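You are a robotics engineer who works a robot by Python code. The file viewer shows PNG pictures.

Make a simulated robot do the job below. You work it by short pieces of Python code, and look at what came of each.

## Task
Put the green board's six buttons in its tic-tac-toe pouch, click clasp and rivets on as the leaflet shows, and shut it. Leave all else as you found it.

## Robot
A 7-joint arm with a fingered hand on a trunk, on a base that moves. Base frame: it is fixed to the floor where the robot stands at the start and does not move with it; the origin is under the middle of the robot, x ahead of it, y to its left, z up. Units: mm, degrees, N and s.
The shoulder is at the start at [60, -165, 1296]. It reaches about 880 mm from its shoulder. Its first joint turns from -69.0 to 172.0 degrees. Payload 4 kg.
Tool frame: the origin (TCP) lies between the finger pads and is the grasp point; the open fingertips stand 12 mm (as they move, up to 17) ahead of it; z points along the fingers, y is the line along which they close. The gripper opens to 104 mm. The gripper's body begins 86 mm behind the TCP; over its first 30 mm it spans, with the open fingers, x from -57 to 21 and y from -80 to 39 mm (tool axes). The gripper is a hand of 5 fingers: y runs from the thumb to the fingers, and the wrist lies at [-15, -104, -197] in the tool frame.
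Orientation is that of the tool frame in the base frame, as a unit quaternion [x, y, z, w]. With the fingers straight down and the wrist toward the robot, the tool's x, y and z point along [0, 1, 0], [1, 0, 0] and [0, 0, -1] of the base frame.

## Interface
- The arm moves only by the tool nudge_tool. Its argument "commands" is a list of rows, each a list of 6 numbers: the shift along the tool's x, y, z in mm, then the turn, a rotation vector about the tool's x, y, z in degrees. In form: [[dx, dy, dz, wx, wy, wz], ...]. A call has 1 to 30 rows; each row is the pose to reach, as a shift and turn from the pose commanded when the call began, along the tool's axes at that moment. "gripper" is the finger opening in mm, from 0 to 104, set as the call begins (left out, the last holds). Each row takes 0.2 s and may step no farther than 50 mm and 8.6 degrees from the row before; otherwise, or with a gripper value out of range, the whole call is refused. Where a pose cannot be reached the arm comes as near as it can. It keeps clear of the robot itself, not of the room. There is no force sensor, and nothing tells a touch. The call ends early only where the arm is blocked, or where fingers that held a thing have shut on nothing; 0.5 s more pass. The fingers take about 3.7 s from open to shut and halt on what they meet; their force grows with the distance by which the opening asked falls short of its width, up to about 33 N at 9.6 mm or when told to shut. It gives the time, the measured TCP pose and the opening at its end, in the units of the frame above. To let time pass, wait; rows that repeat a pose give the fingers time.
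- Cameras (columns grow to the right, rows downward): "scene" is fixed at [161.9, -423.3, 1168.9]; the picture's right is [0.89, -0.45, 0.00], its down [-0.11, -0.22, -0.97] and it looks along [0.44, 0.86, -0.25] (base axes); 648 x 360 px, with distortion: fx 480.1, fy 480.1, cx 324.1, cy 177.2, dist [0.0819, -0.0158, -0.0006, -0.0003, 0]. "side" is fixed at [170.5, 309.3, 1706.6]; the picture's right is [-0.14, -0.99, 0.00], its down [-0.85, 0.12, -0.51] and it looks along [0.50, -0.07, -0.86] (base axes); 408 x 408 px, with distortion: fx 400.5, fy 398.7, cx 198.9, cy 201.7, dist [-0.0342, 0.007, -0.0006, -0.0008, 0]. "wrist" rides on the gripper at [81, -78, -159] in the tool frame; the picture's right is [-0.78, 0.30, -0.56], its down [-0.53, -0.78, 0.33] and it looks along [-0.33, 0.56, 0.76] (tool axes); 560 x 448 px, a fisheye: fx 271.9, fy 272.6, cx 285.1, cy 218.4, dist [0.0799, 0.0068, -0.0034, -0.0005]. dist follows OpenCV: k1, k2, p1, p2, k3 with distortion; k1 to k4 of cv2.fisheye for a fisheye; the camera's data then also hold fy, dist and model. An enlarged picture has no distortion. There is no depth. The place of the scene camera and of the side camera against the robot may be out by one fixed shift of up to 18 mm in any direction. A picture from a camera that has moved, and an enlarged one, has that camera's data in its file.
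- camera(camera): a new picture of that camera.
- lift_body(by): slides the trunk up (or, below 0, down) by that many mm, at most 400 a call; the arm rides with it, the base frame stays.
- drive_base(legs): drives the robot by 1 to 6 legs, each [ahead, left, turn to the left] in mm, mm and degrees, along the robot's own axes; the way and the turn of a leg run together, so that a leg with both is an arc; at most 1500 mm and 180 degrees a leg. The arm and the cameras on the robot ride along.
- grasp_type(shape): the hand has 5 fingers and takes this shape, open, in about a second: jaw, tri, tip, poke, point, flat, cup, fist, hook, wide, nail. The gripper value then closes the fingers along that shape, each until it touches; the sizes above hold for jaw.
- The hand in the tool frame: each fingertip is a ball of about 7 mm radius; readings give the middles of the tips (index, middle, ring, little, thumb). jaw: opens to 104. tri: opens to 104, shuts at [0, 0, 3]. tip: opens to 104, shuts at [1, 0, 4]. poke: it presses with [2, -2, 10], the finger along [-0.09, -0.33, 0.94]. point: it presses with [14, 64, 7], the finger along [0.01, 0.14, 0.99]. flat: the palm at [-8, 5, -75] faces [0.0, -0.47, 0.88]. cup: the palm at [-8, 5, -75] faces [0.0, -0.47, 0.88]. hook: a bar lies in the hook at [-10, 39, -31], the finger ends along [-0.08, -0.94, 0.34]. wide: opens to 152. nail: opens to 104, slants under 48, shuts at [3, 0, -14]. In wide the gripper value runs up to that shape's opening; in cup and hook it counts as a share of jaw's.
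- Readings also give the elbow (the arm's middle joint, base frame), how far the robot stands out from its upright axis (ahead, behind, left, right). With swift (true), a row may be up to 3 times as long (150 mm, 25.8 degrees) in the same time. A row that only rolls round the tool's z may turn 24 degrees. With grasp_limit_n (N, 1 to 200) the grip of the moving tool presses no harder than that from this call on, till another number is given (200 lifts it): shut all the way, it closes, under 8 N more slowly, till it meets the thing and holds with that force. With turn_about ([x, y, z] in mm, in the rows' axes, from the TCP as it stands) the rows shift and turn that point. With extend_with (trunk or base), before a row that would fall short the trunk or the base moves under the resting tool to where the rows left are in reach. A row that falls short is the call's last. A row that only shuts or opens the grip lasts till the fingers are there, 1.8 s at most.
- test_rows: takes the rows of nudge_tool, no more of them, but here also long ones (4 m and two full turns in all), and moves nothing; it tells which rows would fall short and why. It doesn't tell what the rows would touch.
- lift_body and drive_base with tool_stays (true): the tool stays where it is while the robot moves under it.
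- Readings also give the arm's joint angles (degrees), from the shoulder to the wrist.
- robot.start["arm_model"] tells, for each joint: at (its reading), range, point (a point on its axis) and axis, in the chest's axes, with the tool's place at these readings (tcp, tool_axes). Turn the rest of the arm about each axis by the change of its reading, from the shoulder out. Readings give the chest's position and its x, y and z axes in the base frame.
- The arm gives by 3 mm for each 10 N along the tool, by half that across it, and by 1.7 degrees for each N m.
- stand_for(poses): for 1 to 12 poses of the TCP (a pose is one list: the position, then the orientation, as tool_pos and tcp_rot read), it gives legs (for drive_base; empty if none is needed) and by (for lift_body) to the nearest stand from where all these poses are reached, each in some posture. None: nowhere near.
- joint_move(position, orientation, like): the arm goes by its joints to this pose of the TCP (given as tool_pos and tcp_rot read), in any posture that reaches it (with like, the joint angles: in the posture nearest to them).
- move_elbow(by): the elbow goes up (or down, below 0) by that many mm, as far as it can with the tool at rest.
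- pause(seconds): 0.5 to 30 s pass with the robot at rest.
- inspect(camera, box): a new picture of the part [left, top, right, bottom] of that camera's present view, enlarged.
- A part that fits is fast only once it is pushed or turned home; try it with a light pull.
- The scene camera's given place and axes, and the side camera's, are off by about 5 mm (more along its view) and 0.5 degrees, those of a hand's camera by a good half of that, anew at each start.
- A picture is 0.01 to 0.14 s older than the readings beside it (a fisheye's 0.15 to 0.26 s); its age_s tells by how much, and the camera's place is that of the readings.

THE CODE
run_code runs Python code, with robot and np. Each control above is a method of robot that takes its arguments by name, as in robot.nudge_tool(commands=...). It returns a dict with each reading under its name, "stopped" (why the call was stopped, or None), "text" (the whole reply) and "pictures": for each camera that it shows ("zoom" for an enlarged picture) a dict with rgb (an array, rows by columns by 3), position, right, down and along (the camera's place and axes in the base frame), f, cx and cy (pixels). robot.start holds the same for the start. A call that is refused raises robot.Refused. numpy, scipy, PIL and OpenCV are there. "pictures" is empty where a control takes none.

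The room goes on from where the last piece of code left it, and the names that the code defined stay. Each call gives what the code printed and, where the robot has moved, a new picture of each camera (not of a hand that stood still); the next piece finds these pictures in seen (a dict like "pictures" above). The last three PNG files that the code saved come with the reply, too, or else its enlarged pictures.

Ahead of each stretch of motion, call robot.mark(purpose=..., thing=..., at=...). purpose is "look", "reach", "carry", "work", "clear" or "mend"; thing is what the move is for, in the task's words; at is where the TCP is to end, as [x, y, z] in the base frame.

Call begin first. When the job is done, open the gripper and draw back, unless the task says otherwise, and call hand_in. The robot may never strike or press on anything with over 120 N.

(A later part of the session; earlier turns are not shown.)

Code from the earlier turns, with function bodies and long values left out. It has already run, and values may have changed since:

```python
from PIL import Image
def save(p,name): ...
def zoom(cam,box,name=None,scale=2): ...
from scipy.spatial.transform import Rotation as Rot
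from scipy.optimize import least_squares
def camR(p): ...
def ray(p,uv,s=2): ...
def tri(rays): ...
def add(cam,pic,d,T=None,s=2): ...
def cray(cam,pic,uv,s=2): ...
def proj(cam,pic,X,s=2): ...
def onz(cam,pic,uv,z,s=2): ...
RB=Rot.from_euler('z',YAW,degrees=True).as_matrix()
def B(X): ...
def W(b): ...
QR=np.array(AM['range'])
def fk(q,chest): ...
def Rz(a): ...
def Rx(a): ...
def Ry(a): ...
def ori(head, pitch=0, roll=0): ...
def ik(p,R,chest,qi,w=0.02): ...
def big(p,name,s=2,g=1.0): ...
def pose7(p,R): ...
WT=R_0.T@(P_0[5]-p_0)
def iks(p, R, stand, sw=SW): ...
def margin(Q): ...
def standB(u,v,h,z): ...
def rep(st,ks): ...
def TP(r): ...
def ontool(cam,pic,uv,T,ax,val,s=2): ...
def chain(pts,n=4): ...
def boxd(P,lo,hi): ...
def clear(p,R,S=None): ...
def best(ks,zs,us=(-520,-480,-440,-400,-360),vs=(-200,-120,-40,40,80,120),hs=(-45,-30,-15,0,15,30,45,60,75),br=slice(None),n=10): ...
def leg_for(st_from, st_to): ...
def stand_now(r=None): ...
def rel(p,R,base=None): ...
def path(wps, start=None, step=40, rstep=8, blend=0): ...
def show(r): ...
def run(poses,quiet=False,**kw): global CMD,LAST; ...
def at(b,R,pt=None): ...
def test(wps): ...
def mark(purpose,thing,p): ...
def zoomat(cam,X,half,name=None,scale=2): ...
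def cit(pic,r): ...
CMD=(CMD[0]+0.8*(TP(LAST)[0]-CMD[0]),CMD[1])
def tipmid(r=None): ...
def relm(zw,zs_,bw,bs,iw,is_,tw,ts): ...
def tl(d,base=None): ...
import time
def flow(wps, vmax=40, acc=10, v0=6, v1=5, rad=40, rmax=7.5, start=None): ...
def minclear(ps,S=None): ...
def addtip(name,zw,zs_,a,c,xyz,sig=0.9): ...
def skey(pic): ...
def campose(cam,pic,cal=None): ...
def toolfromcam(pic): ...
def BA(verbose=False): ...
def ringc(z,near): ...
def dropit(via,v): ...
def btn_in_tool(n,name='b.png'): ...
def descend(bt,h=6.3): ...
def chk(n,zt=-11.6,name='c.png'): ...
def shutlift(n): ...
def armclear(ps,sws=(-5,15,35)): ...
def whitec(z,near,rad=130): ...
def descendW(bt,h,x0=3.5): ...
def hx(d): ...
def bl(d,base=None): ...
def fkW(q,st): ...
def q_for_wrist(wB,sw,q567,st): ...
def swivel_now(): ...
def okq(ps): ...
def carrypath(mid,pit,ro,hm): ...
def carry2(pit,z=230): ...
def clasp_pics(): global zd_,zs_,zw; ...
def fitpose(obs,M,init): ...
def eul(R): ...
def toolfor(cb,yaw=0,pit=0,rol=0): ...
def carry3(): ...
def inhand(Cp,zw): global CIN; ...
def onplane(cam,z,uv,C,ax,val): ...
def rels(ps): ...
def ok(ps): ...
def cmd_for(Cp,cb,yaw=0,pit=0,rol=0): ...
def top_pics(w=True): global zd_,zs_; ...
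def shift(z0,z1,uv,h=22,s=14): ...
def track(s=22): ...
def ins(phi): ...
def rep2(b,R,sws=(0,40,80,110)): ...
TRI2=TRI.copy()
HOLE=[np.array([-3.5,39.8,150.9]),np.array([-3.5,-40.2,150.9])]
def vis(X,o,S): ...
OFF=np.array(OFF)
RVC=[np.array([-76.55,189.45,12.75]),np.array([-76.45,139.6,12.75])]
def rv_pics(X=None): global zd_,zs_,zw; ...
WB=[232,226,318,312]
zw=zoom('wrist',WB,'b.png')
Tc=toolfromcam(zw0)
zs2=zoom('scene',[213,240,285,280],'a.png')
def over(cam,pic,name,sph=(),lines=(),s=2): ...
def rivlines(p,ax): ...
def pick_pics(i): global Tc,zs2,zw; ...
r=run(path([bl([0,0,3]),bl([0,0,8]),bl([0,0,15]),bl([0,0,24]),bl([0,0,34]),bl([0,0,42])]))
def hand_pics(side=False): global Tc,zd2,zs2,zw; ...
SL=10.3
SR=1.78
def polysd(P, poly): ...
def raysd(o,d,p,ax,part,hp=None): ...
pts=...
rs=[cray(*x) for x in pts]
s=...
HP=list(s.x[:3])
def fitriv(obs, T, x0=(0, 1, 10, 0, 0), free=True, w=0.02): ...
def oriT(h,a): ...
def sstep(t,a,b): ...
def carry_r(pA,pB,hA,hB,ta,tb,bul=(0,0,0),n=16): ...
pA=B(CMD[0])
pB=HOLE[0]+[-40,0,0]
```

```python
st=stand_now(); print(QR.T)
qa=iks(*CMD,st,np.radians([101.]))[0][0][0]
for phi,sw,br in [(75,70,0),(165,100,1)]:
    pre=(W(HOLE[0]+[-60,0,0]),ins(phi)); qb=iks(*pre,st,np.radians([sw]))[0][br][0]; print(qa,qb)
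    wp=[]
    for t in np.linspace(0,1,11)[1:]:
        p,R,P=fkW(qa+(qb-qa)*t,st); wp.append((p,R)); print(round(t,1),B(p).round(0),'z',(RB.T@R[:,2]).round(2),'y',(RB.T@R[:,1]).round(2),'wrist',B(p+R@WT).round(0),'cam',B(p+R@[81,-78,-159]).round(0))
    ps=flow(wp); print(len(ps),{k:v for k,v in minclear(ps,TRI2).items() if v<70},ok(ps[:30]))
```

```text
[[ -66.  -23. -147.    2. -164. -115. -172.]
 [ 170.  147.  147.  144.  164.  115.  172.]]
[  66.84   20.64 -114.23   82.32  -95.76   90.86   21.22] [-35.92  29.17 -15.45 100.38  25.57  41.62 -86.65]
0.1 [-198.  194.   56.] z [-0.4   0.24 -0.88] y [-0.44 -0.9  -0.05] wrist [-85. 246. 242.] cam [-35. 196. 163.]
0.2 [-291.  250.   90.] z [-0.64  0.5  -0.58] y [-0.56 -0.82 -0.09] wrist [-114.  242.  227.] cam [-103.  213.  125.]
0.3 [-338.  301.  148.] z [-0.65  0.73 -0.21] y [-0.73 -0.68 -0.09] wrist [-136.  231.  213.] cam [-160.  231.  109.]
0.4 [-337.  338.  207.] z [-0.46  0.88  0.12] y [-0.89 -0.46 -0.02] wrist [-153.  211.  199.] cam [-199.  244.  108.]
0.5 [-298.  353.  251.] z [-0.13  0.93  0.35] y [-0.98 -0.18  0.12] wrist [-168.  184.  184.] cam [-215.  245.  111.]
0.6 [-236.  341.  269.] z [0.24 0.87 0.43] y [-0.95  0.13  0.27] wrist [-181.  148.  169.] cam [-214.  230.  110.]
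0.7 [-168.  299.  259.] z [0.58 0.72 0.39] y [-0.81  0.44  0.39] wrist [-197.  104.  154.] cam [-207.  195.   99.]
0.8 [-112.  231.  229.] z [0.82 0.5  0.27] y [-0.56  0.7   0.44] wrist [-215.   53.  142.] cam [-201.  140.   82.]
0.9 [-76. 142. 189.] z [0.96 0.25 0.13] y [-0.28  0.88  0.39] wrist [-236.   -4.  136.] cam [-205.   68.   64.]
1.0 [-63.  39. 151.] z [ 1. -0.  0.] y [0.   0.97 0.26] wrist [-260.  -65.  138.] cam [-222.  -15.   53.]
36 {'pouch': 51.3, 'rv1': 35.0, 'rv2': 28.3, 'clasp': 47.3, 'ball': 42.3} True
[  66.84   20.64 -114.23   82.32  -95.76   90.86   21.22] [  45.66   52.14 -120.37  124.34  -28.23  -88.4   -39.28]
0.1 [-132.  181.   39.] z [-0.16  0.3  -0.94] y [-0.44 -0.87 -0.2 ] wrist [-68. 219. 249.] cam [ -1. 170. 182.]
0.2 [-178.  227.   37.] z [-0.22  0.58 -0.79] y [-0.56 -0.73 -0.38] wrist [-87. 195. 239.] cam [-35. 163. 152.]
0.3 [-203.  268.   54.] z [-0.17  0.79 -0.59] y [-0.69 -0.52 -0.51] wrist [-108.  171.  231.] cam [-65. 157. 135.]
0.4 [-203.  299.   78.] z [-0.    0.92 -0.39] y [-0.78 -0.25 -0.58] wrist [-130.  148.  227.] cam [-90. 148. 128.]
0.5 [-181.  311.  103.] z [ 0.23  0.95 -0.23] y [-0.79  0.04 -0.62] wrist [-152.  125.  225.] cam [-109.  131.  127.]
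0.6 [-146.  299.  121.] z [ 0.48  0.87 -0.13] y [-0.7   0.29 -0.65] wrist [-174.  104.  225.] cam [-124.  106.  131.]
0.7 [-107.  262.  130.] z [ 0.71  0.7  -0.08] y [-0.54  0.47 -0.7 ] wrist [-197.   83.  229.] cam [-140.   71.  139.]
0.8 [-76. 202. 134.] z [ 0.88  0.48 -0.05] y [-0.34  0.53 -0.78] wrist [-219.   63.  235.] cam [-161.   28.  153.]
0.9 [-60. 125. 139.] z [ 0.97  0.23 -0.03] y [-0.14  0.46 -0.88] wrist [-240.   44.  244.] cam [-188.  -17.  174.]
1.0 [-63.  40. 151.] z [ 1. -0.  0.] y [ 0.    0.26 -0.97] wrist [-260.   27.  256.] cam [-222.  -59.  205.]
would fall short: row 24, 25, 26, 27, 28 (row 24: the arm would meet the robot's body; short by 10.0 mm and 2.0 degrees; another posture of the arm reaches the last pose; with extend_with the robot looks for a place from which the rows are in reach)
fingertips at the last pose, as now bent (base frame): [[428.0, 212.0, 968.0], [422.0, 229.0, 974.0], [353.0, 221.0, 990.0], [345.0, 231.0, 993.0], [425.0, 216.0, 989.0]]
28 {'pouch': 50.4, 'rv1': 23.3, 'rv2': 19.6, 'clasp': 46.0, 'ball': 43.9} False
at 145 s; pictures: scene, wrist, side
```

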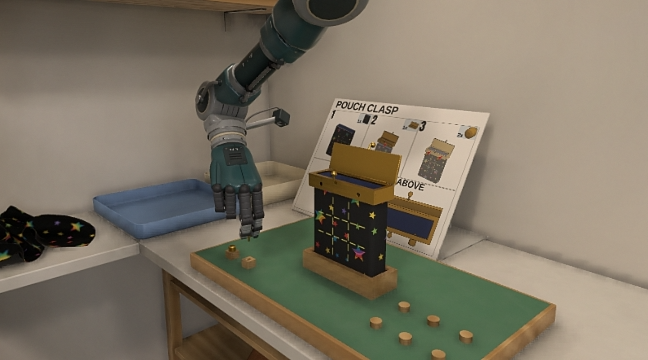

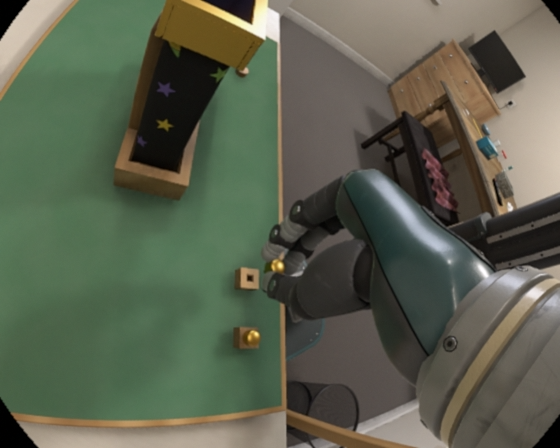

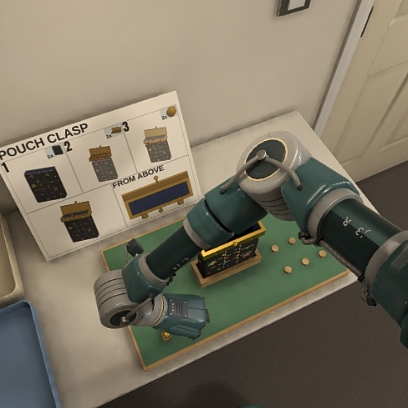

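```python
from scipy.optimize import minimize
def bez(A,Bp,x,n=14):
    # cubic Bezier in position, and in a rotation vector on top of the geodesic
    t=np.linspace(0,1,n+1)[1:,None]; b1=3*t*(1-t)**2; b2=3*t*t*(1-t)
    P=A[0]+(Bp[0]-A[0])*t+(b1*x[:3]+b2*x[3:6])@RB.T*5
    rv=Rot.from_matrix(A[1].T@Bp[1]).as_rotvec(); Rs=A[1]@Rot.from_rotvec(rv*t).as_matrix()@Rot.from_rotvec(np.radians(b1*x[6:9]+b2*x[9:12])).as_matrix()
    return list(zip(P,Rs))
def cost(x,A,Bp,sw0,verbose=False):
    wp=bez(A,Bp,x,12); al=[A]+wp
    L=sum(np.hypot(np.linalg.norm(a[0]-b[0])/40,np.degrees(Rot.from_matrix(a[1].T@b[1]).magnitude())/7.5)**2 for a,b in zip(al[:-1],al[1:]))
    c=np.sqrt(L*12); Qs=[]
    for i,(p,R) in enumerate(wp):
        t=(i+1)/12; Q,_=iks(p,R,st,np.radians([sw0+(50-sw0)*t,sw0+(90-sw0)*t]))
        if Q is None: return 1e4
        Qs.append(Q[0]); c+=0.02*(np.maximum(30-Q[0][:,5],0)**2).sum()+0.02*(np.maximum(8-margin(Q[0]),0)**2).sum()
        c+=0.02*max(0,28-min(clear(p,R,TRI2).values()))**2+0.02*max(0,60-B(p)[2])**2
    Qs=np.array(Qs); c+=0.002*(np.diff(Qs[:,:,4],axis=0)**2).sum()/2
    if verbose: print(np.sqrt(L*12)); print(Qs[:,:,4:].round(0).reshape(12,-1))
    return c
pre=(W(HOLE[0]+[-36,0,0]+OFF),ins(75)); A=CMD
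qb=iks(*pre,st,np.radians([70]))[0][0][0]; wj=[fkW(qa+(qb-qa)*t,st)[:2] for t in np.linspace(0,1,13)[1:]]
x0=least_squares(lambda x:np.concatenate([np.r_[(a[0]-b[0])/5,np.degrees(Rot.from_matrix(a[1].T@b[1]).as_rotvec())] for a,b in zip(bez(A,pre,x,12),wj)]),np.zeros(12)).x
t0=time.time(); s=minimize(cost,x0,args=(A,pre,101),method='L-BFGS-B',options=dict(maxiter=40,eps=0.05)); print(time.time()-t0,s.fun,s.x); XC=s.x; cost(XC,A,pre,101,True)
wp=bez(A,pre,XC,14)
for p,R in wp: print(B(p).round(0),'z',(RB.T@R[:,2]).round(2),'wrist',B(p+R@WT).round(0),'cam',B(p+R@[81,-78,-159]).round(0))
ps=flow(wp,rad=20); print(len(ps),{k:v for k,v in minclear(ps,TRI2).items() if v<70},ok(ps[:30]))
```

```text
10.685344934463501 28.5912985870992 [ -4.48  -3.4   24.19  -2.86   3.55  -3.97   0.35 -14.23  16.01   2.49 -13.75  19.77]
24.388812603932838
[[ -92.   84.   25.  -90.   82.   25.]
 [ -90.   77.   25.  -86.   72.   25.]
 [ -88.   69.   23.  -81.   61.   22.]
 [ -84.   62.   17.  -76.   52.   15.]
 [ -80.   56.   10.  -67.   43.    4.]
 [ -73.   52.   -0.  -54.   37.  -11.]
 [ -65.   49.  -11.  -37.   34.  -29.]
 [ -55.   47.  -22.  -18.   34.  -48.]
 [ -44.   45.  -32.    0.   36.  -66.]
 [ -32.   43.  -42.   18.   40.  -80.]
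 [ -18.   41.  -52.   36.   45.  -93.]
 [  -1.   37.  -64.   54.   52. -104.]]
[-76. 130.  93.] z [-0.02  0.18 -0.98] wrist [-26. 188. 303.] cam [ 38. 121. 251.]
[-77. 121. 114.] z [ 0.    0.36 -0.93] wrist [-14. 130. 328.] cam [ 35.  62. 262.]
[-77. 114. 129.] z [ 0.06  0.52 -0.85] wrist [-11.  71. 338.] cam [ 24.   9. 259.]
[-76. 107. 139.] z [ 0.14  0.65 -0.75] wrist [-19.  16. 335.] cam [  5. -35. 244.]
[-75. 101. 144.] z [ 0.25  0.73 -0.63] wrist [-34. -31. 320.] cam [-19. -69. 221.]
[-73.  95. 146.] z [ 0.38  0.78 -0.5 ] wrist [-56. -69. 296.] cam [-45. -92. 193.]
[-70.  90. 146.] z [ 0.5   0.78 -0.37] wrist [-82. -97. 268.] cam [ -73. -104.  162.]
[-67.  84. 143.] z [ 0.63  0.74 -0.25] wrist [-110. -115.  236.] cam [-100. -107.  130.]
[-63.  79. 141.] z [ 0.74  0.66 -0.15] wrist [-138. -122.  205.] cam [-125. -102.  101.]
[-58.  72. 138.] z [ 0.83  0.55 -0.06] wrist [-165. -121.  177.] cam [-147.  -90.   77.]
[-54.  66. 137.] z [ 0.91  0.42 -0.01] wrist [-188. -112.  155.] cam [-165.  -73.   58.]
[-49.  58. 138.] z [0.96 0.28 0.02] wrist [-208.  -99.  140.] cam [-179.  -54.   47.]
[-43.  49. 142.] z [0.99 0.14 0.03] wrist [-224.  -83.  134.] cam [-190.  -35.   45.]
[-38.  39. 150.] z [ 1. -0.  0.] wrist [-235.  -66.  138.] cam [-197.  -16.   52.]
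28 {'pouch': 25.9, 'rv1': 42.4, 'rv2': 30.8, 'rest': 65.5, 'clasp': 21.8, 'lid': 26.6, 'ball': 21.2, 'lball': 31.8} True
at 145 s; pictures: scene, wrist, side
```

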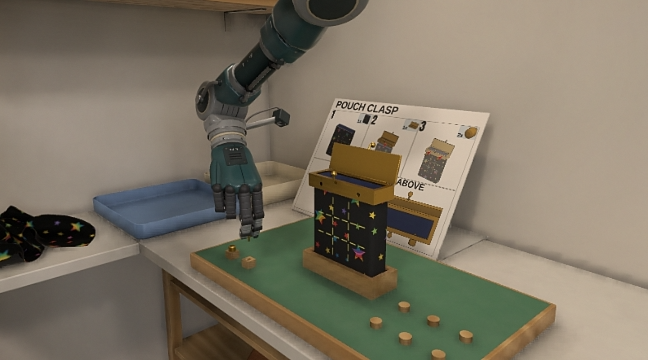

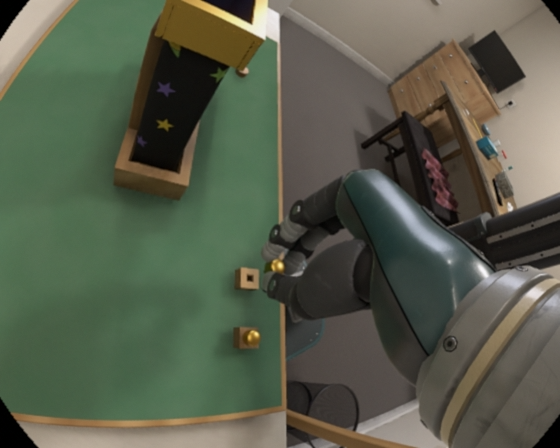

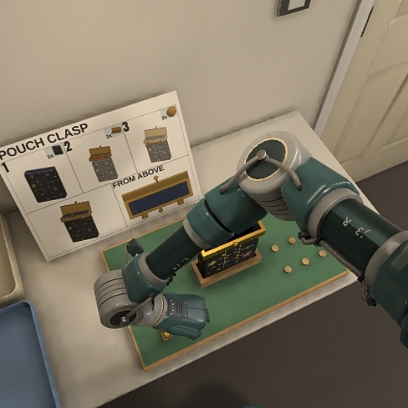

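```python
def tool_for_riv(xr,tipB,phi,axB=(1,0,0)):
    a=np.r_[np.tan(np.radians(xr[3:5])),1]; a/=np.linalg.norm(a); R0=ins(phi); t=RB@np.array(axB,float); t/=np.linalg.norm(t)
    R=Rot.align_vectors([t],[R0@a])[0].as_matrix()@R0; return (W(tipB)-R@(np.array(xr[:3])+SL*a),R)
pre=tool_for_riv([0.4,1.6,9.7,1,-3.5],HOLE[0]+[-8,0,0]+OFF,75)
X2=XC.copy(); X2[0]-=7; X2[2]+=9; X2[3]-=8; X2[5]+=4
ps=flow(bez(CMD,pre,X2,14),rad=20,rmax=7.8); print(len(ps),{k:v for k,v in minclear(ps[:-5],TRI2).items() if v<70},{k:v for k,v in minclear(ps[-5:],TRI2).items() if v<70},armclear(ps,(50,75,100)))
assert ok(ps)
mark('carry','first rivet',pre[0])
print(max(np.linalg.norm(r[3:]) for r in rels(ps)))
if max(np.linalg.norm(r[3:]) for r in rels(ps))<179:
    r=run(ps); print(r['fingertips'],swivel_now()); hand_pics(True)
```

```text
27 {'pouch': 45.3, 'rv1': 42.9, 'rv2': 31.6, 'clasp': 41.3, 'lid': 49.8, 'ball': 46.1, 'lball': 55.4} {'pouch': 18.0, 'rest': 57.0, 'clasp': 14.0, 'lid': 54.5, 'ball': 14.8} {'pouch': 113, 'holder': 177, 'rv1': 194, 'rv2': 202, 'rest': 168, 'clasp': 107, 'lid': 103, 'ball': 108, 'lball': 115, 'leaf': 320, 'table': 79}
172.92904078481718
t 150.8 stopped None tcpB [-32.28  36.25 149.12] err [-2.59 -0.08 -0.94] roterrB [ 0.19 -0.33 -0.13] grip 3.7
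  q [-17.0, 49.6, -44.4, 96.0, 55.6, 56.4, -102.9] elbowB [-326. -282.  350.] chest z 1404.6
  idx [9.3 8.5 3.6] thumb [ -0.5 -10.1   2.9] B: [-28.98  47.07 142.5 ] [-28.78  26.54 147.08]
[[9.3, 8.5, 3.6], [-8.6, 9.8, 3.7], [-24.8, -5.3, -65.6], [-36.9, -4.8, -69.2], [-0.5, -10.1, 2.9]] 98.0
tool cam [-31.28  37.49 150.45] CMD [-29.69  36.33 150.06]
at 151 s; pictures: scene, wrist, side, b.png, a.png, c.png
```

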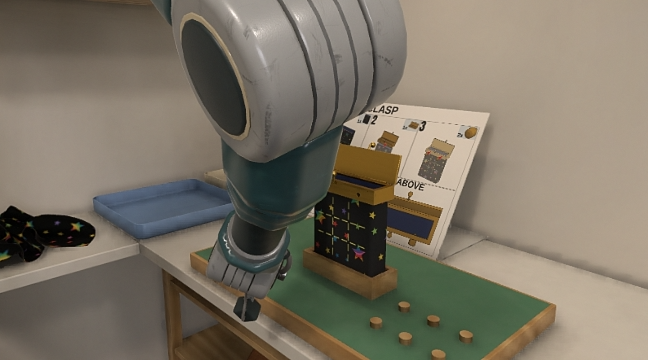

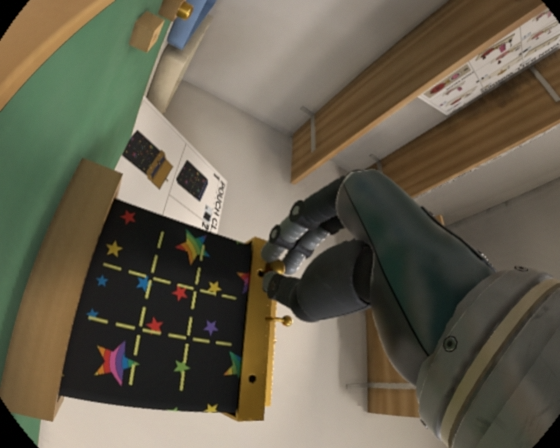

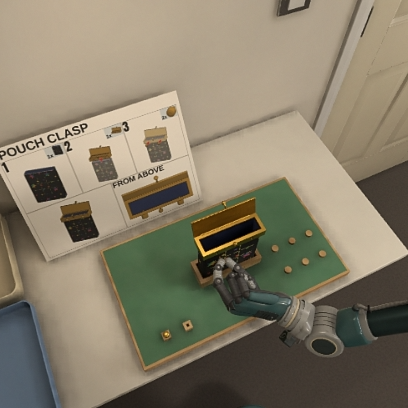

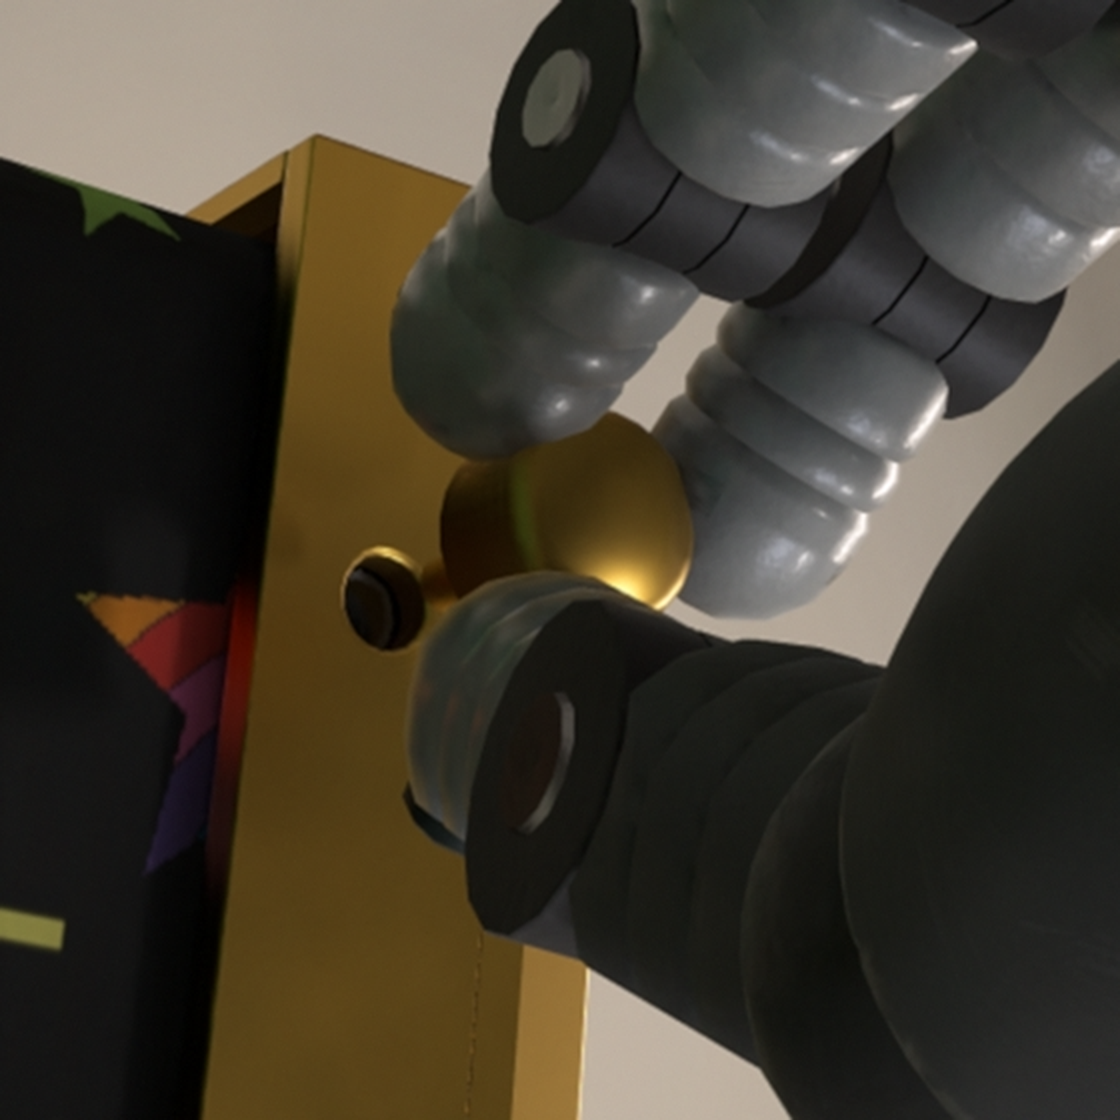

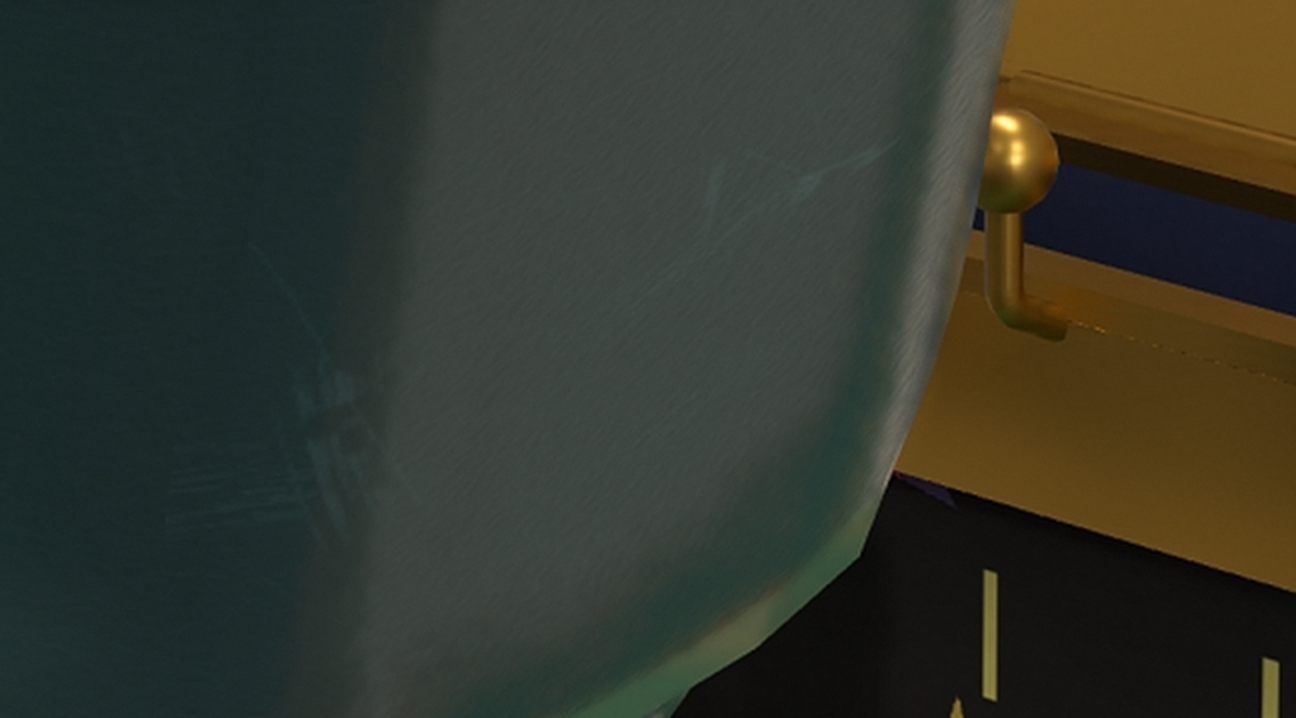

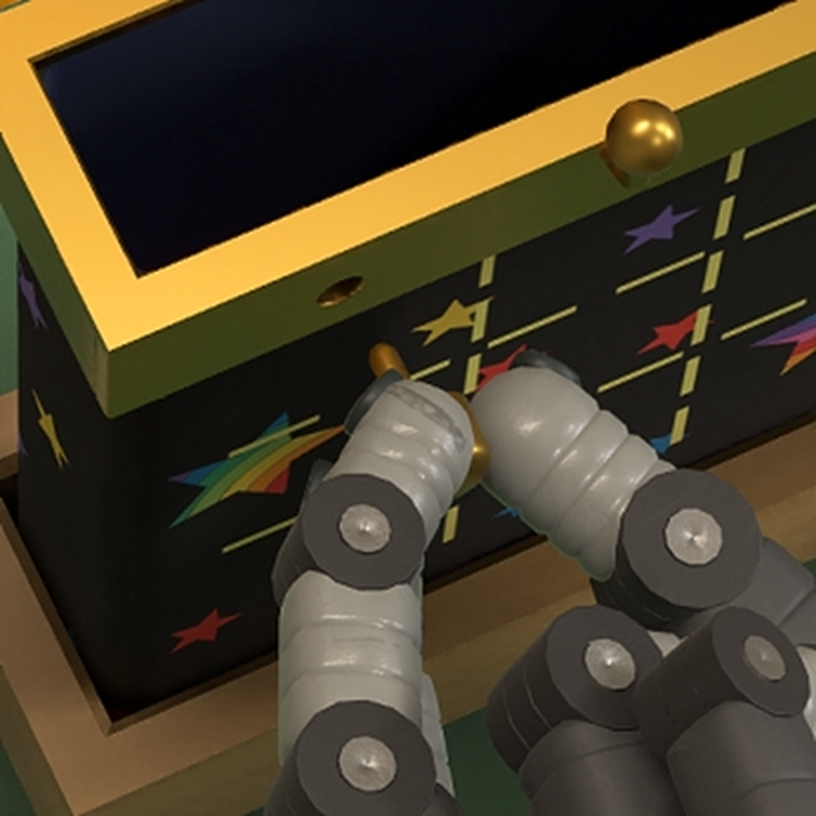

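```python
def ins_pics(scene=False):
    global zw,zd2,Tc,zs2,zwf
    zwf=zoom('wrist',WB); zw=zoom('wrist',[250,248,292,290]); Tc=toolfromcam(zw); X=Tc[0]+Tc[1]@[0,1,16]
    a=zw['rgb'].astype(float)/255; im=Image.fromarray((255*a**0.7).astype(np.uint8)); im.resize((im.width*2,im.height*2),Image.LANCZOS).save('b.png')
    zd2=zoomat('side',X,12,'c.png')
    if scene: zs2=zoomat('scene',X,27,'a.png')
    print('tool cam',B(Tc[0]),'CMD',B(CMD[0]))
ins_pics()
```

```text
tool cam [-31.28  37.49 150.45] CMD [-29.69  36.33 150.06]
at 151 s; pictures: b.png, c.png
```

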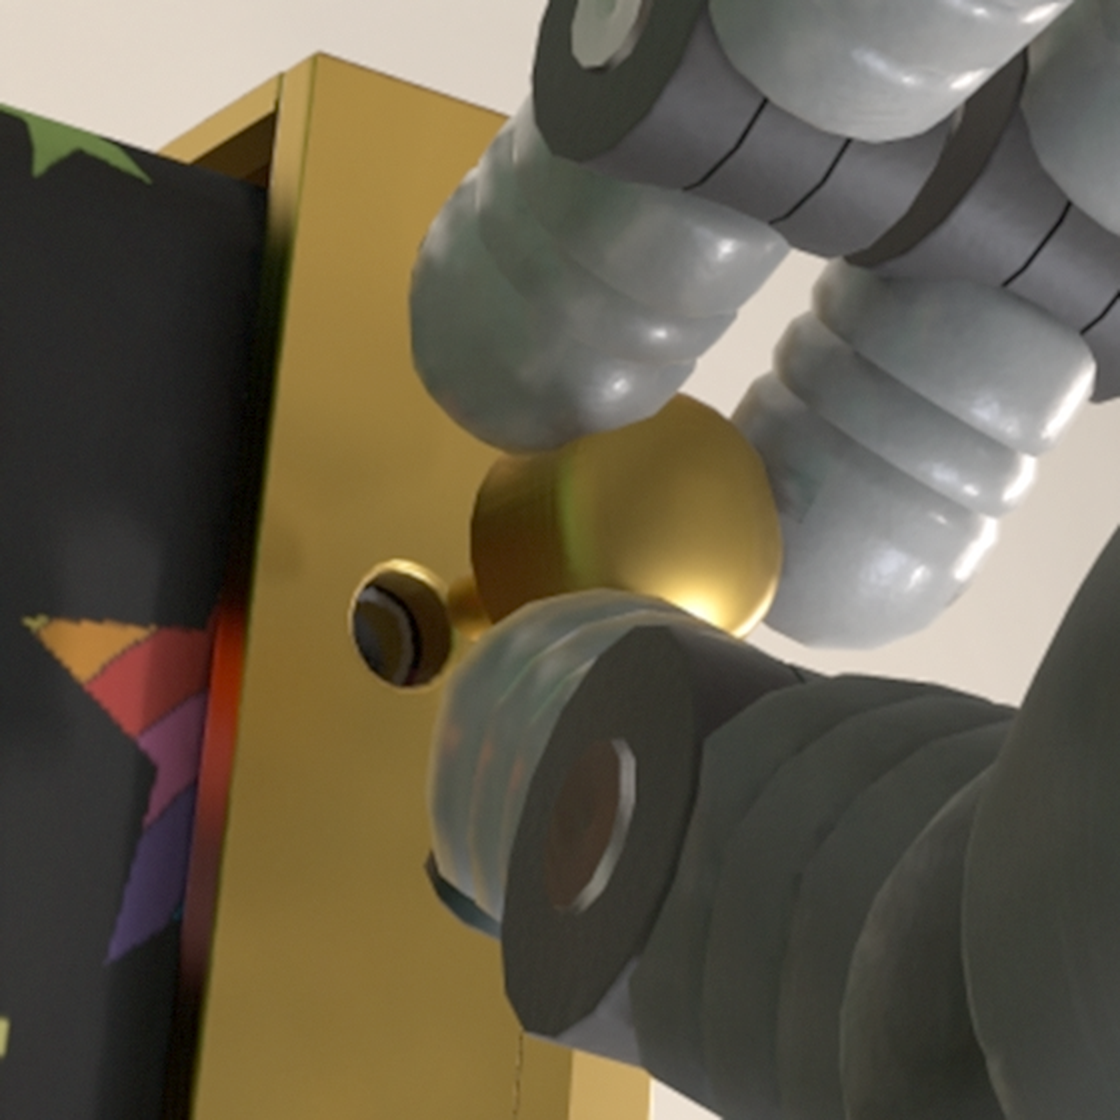

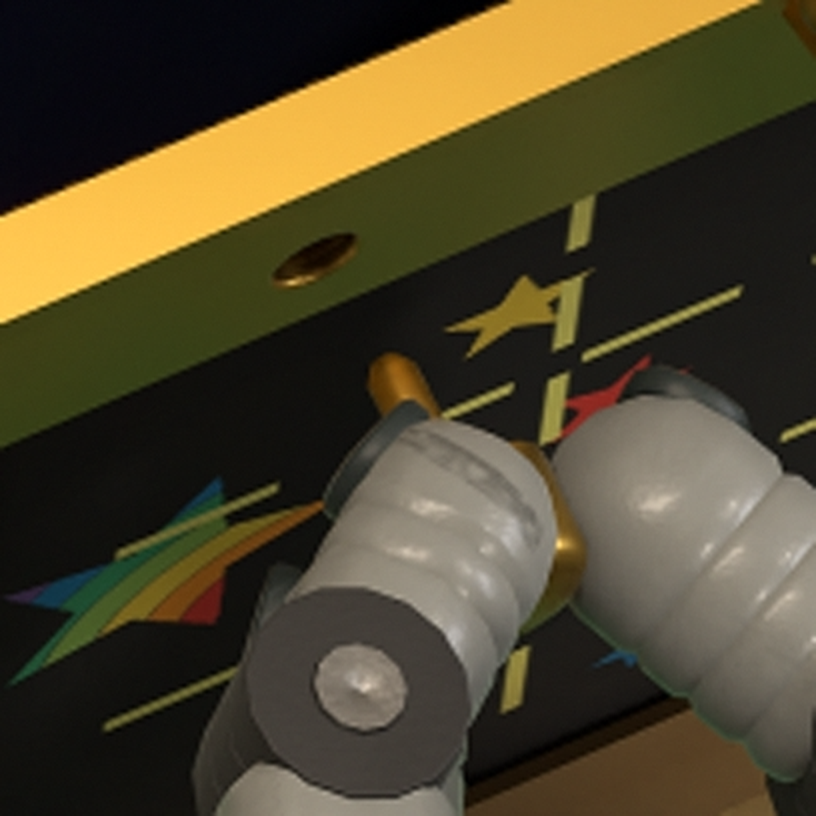

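```python
def fitrel(H,obs,ref,pri=None,w=0.02):
    # ref: cam -> (pic, uv[, Xboard]) ; each camera is shifted so that this ray meets the hole
    sh={}
    for c,v in ref.items():
        X=W(v[2] if len(v)>2 else H); o,d=cray(c,v[0],v[1]); e=X-o; sh[c]=e-d*(e@d); print(c,'cam shift',RB.T@sh[c])
    rs=[(cray(c,z,uv)[0]+sh.get(c,0),cray(c,z,uv)[1],part) for c,z,part,uvs in obs for uv in uvs]
    x0=np.r_[B(Tc[0]+Tc[1]@[0.4,1.6,9.7]),0,0] if pri is None else np.array(pri,float)
    def pa(x): ax=RB@np.r_[1,np.tan(np.radians(x[3:5]))]; return W(x[:3]),ax/np.linalg.norm(ax)
    s=least_squares(lambda x:[raysd(o,d,*pa(x),part) for o,d,part in rs]+list(w*(x-x0)),x0,loss='soft_l1',f_scale=0.15); p,ax=pa(s.x)
    print('res',s.fun[:len(rs)].round(2)); print('underside-hole',B(p)-H,'tip-hole',B(p+SL*ax)-H,'tilt left/up deg',s.x[3:])
    a=Tc[1].T@ax; print('in tool',Tc[1].T@(p-Tc[0]-sh.get('wrist',0)),np.degrees(np.arctan(a[:2]/a[2])))
    return p,ax,sh
pr,ar,sh=fitrel(HOLE[0],[('wrist',zw,'h',[(471,545),(479,492),(500,458),(480,600),(682,393),(725,420),(760,458),(781,545),(770,605),(745,637)]),('wrist',zw,'s',[(446,605),(455,583),(468,575),(470,641)]),
 ('side',zd2,'s',[(368,384),(381,412),(417,367),(438,408),(385,354)]),('side',zd2,'h',[(537,446),(585,550),(575,588),(550,615),(524,632),(515,440)])],dict(wrist=(zw,(400,626)),side=(zd2,(315,260))))
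def holelines(H): t=np.linspace(0,2*np.pi,41)[:,None]; return [np.array([W(x) for x in H+[du,0,0]+r*(np.cos(t)*[0,1,0]+np.sin(t)*[0,0,1])]) for du,r in [(0,3.15),(4,2.25)]]
over('wrist',zw,'b.png',(),[L-sh['wrist'] for L in rivlines(pr,ar)+holelines(HOLE[0])]); over('side',zd2,'c.png',(),[L-sh['side'] for L in rivlines(pr,ar)+holelines(HOLE[0])])
```

```text
wrist cam shift [ 0.49 -1.01 -0.2 ]
side cam shift [ 0.05 -0.07  0.03]
res [ 0.07  0.01 -0.08  0.19  0.25 -0.03  0.01 -0.04  0.31  0.1   0.1  -0.08 -0.27  0.25  0.26  0.01 -0.07 -0.14  0.15 -0.09  0.   -0.07  0.13  0.21 -0.03]
underside-hole [-18.25  -1.08  -0.81] tip-hole [-7.96 -1.33 -1.13] tilt left/up deg [-1.43 -1.77]
in tool [0.95 1.57 9.13] [ 2.67 -5.37]
at 151 s; pictures: b.png, c.png
```

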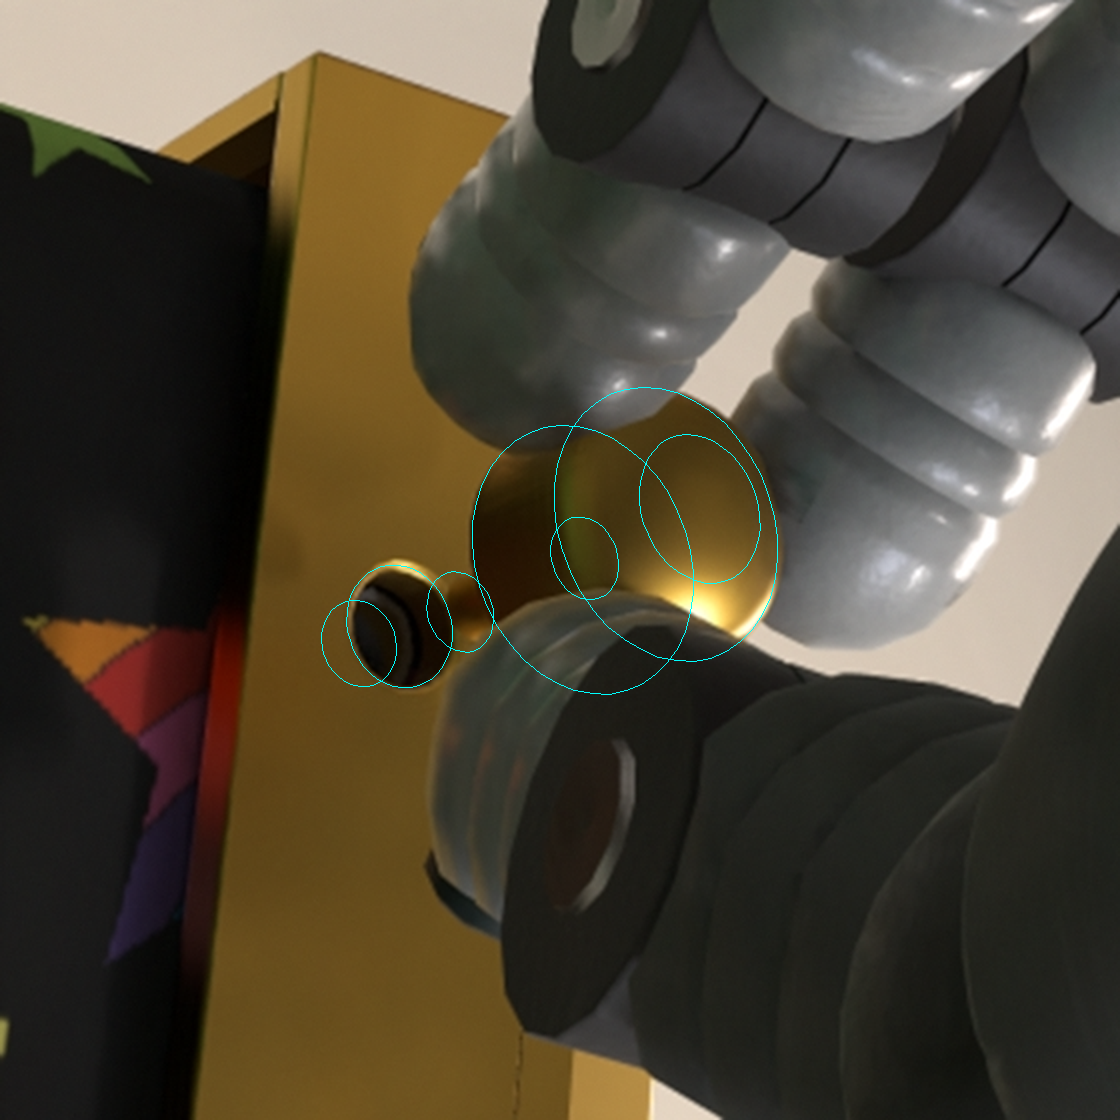

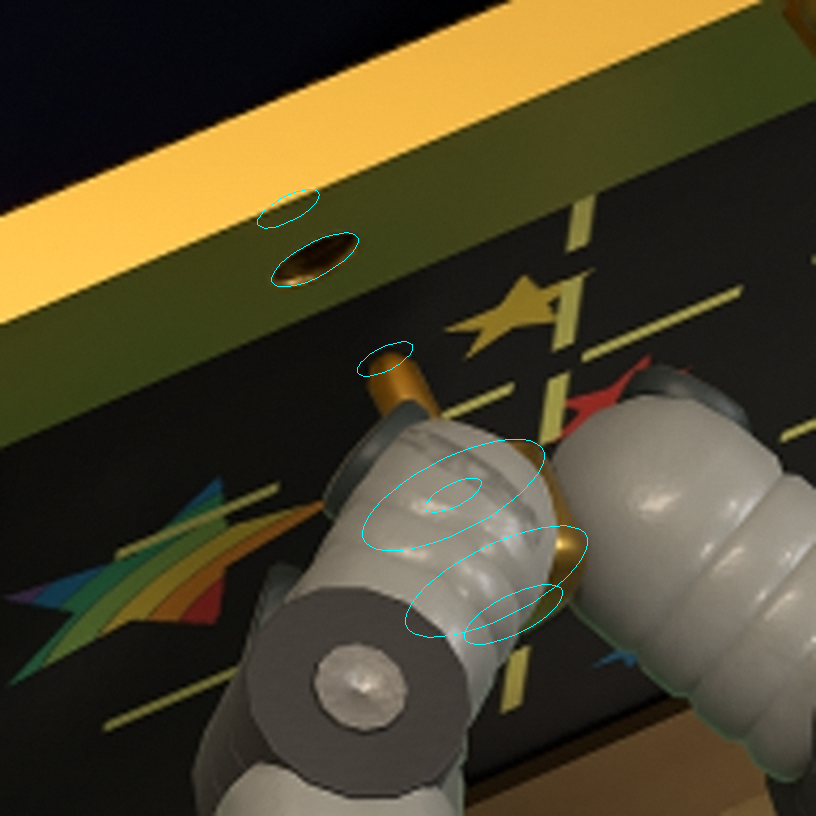

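```python
def cmd_riv(p,ax,tipB,frac=1.):
    D=Rot.from_rotvec(Rot.align_vectors([RB[:,0]],[ax])[0].as_rotvec()*frac).as_matrix(); tip=p+SL*ax
    return (W(tipB)+D@(CMD[0]-tip),D@CMD[1])
zd_prev,zw_prev=zd2,zw
tg=cmd_riv(pr,ar,HOLE[0]+[-1.5,0,0],0.9)
r=run(path([tg+(2.3,)])); print(r['fingertips']); ins_pics()
```

```text
t 151.8 stopped None tcpB [-23.76  38.2  150.32] err [-0.59  0.95 -0.36] roterrB [ 0.05 -0.1  -0.27] grip 3.7
  q [-15.3, 49.5, -45.1, 94.1, 53.5, 57.1, -101.0] elbowB [-323. -278.  348.] chest z 1404.6
  idx [9.3 8.5 3.6] thumb [ -0.5 -10.1   2.9] B: [-20.52  49.06 143.75] [-20.03  28.55 148.39]
[[9.3, 8.5, 3.6], [-8.6, 9.8, 3.7], [-24.8, -5.3, -65.6], [-36.9, -4.8, -69.2], [-0.5, -10.1, 2.9]]
tool cam [-23.93  38.3  150.15] CMD [-23.18  37.25 150.68]
at 152 s; pictures: scene, wrist, side, b.png, c.png
```

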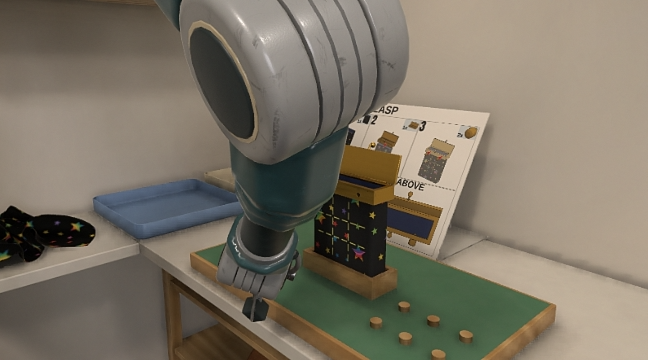

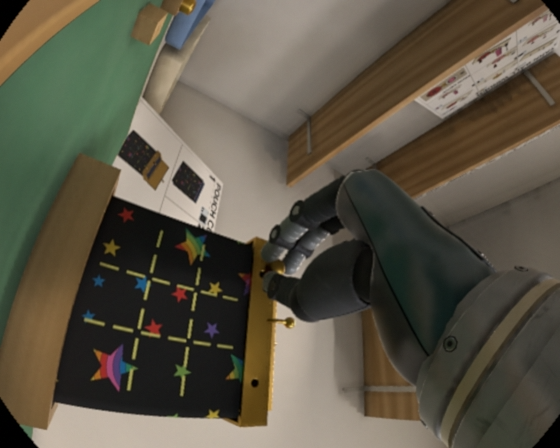

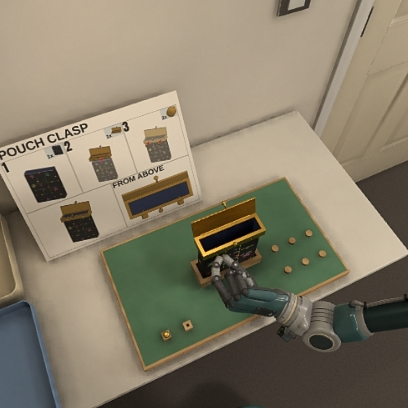

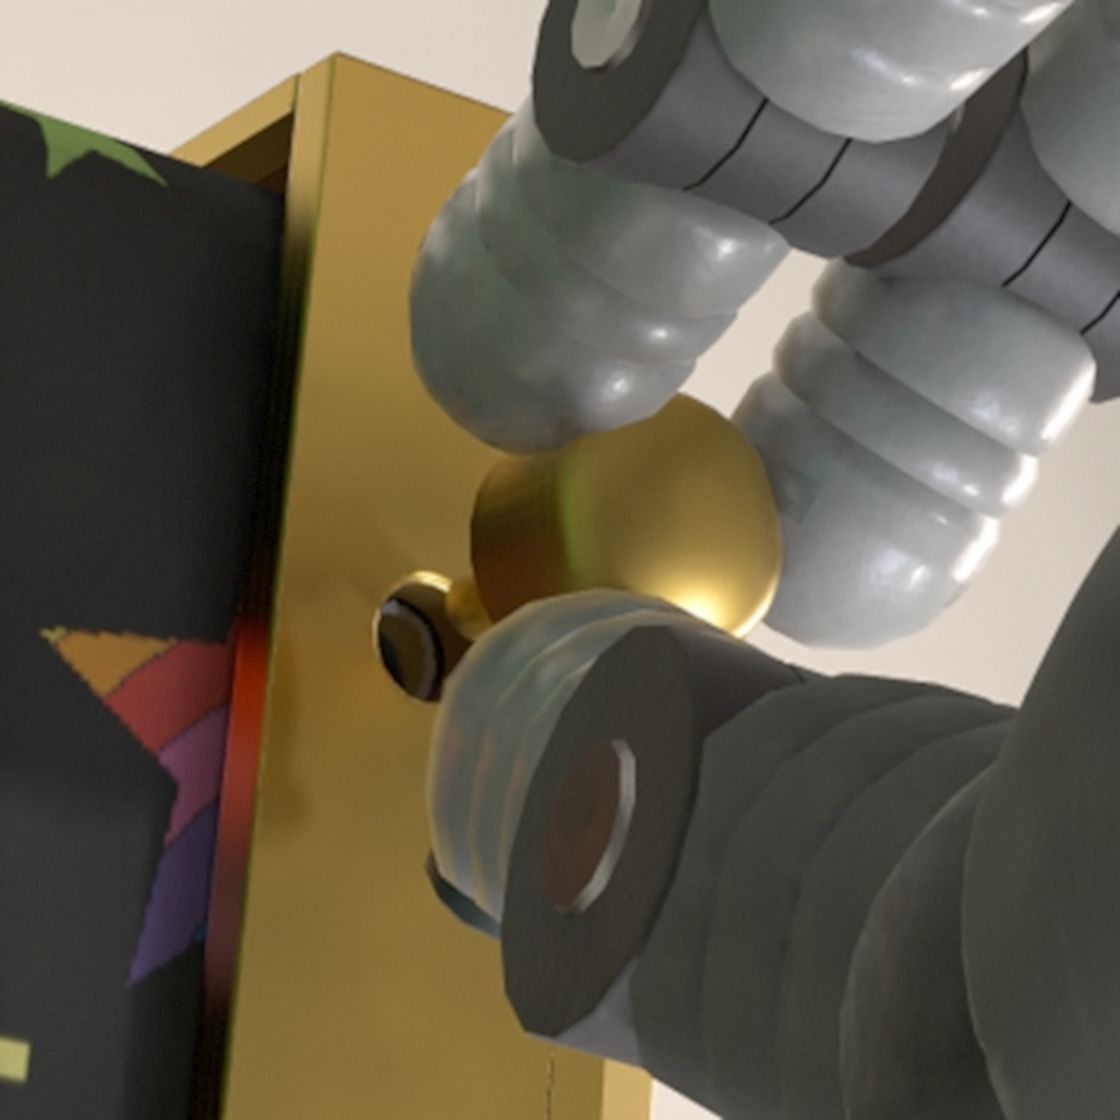

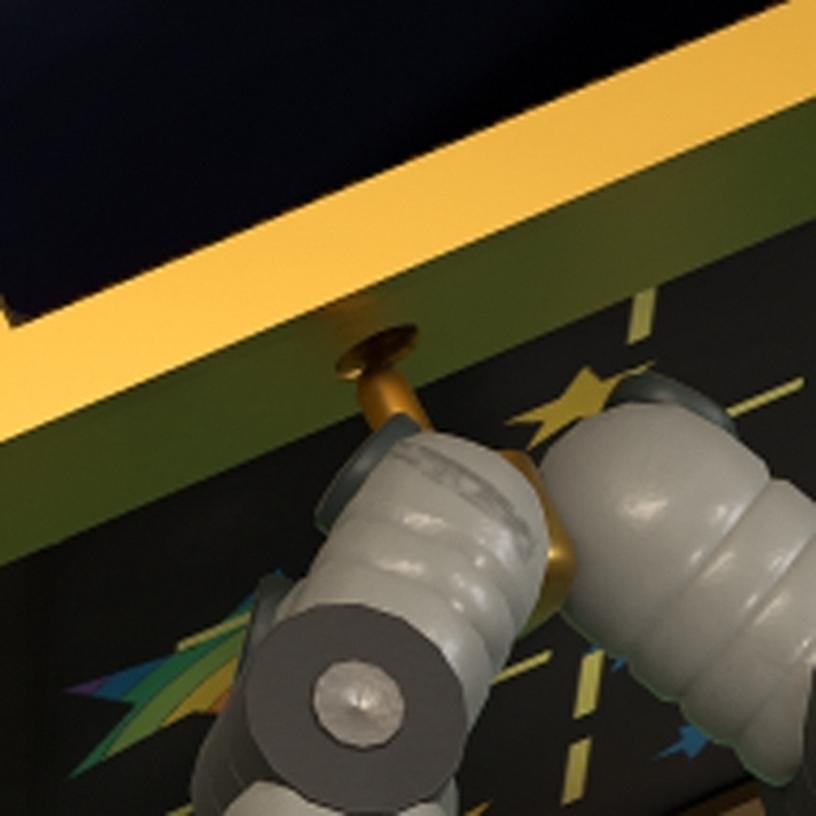

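```python
WH=[(471,545),(479,492),(500,458),(480,600),(682,393),(725,420),(760,458),(781,545),(770,605),(745,637)]; WS=[(446,607),(453,584),(468,577),(470,641),(455,629)]
pr,ar,sh=fitrel(HOLE[0],[('wrist',zw,'h',WH),('wrist',zw,'s',WS),
 ('side',zd2,'s',[(357,402),(371,429),(407,381),(428,422),(373,369)]),('side',zd2,'h',[(526,453),(577,560),(568,598),(543,625),(520,639),(503,450)])],dict(wrist=(zw,(427,638)),side=(zd2,(376,352))))
over('wrist',zw,'b.png',(),[L-sh['wrist'] for L in rivlines(pr,ar)+holelines(HOLE[0])]); over('side',zd2,'c.png',(),[L-sh['side'] for L in rivlines(pr,ar)+holelines(HOLE[0])])
```

```text
wrist cam shift [-0.95  0.15  1.43]
side cam shift [ 0.05 -0.08  0.04]
res [ 0.08  0.08  0.02  0.15  0.44  0.11  0.13 -0.03  0.22 -0.    0.02 -0.01 -0.28  0.11  0.02  0.17  0.01 -0.02 -0.08  0.07  0.11  0.07 -0.01  0.16  0.12  0.09]
underside-hole [-12.02   1.06   0.96] tip-hole [-1.72  1.03  0.78] tilt left/up deg [-0.17 -1.  ]
in tool [0.73 1.58 9.51] [ 3.21 -5.4 ]
at 152 s; pictures: b.png, c.png
```

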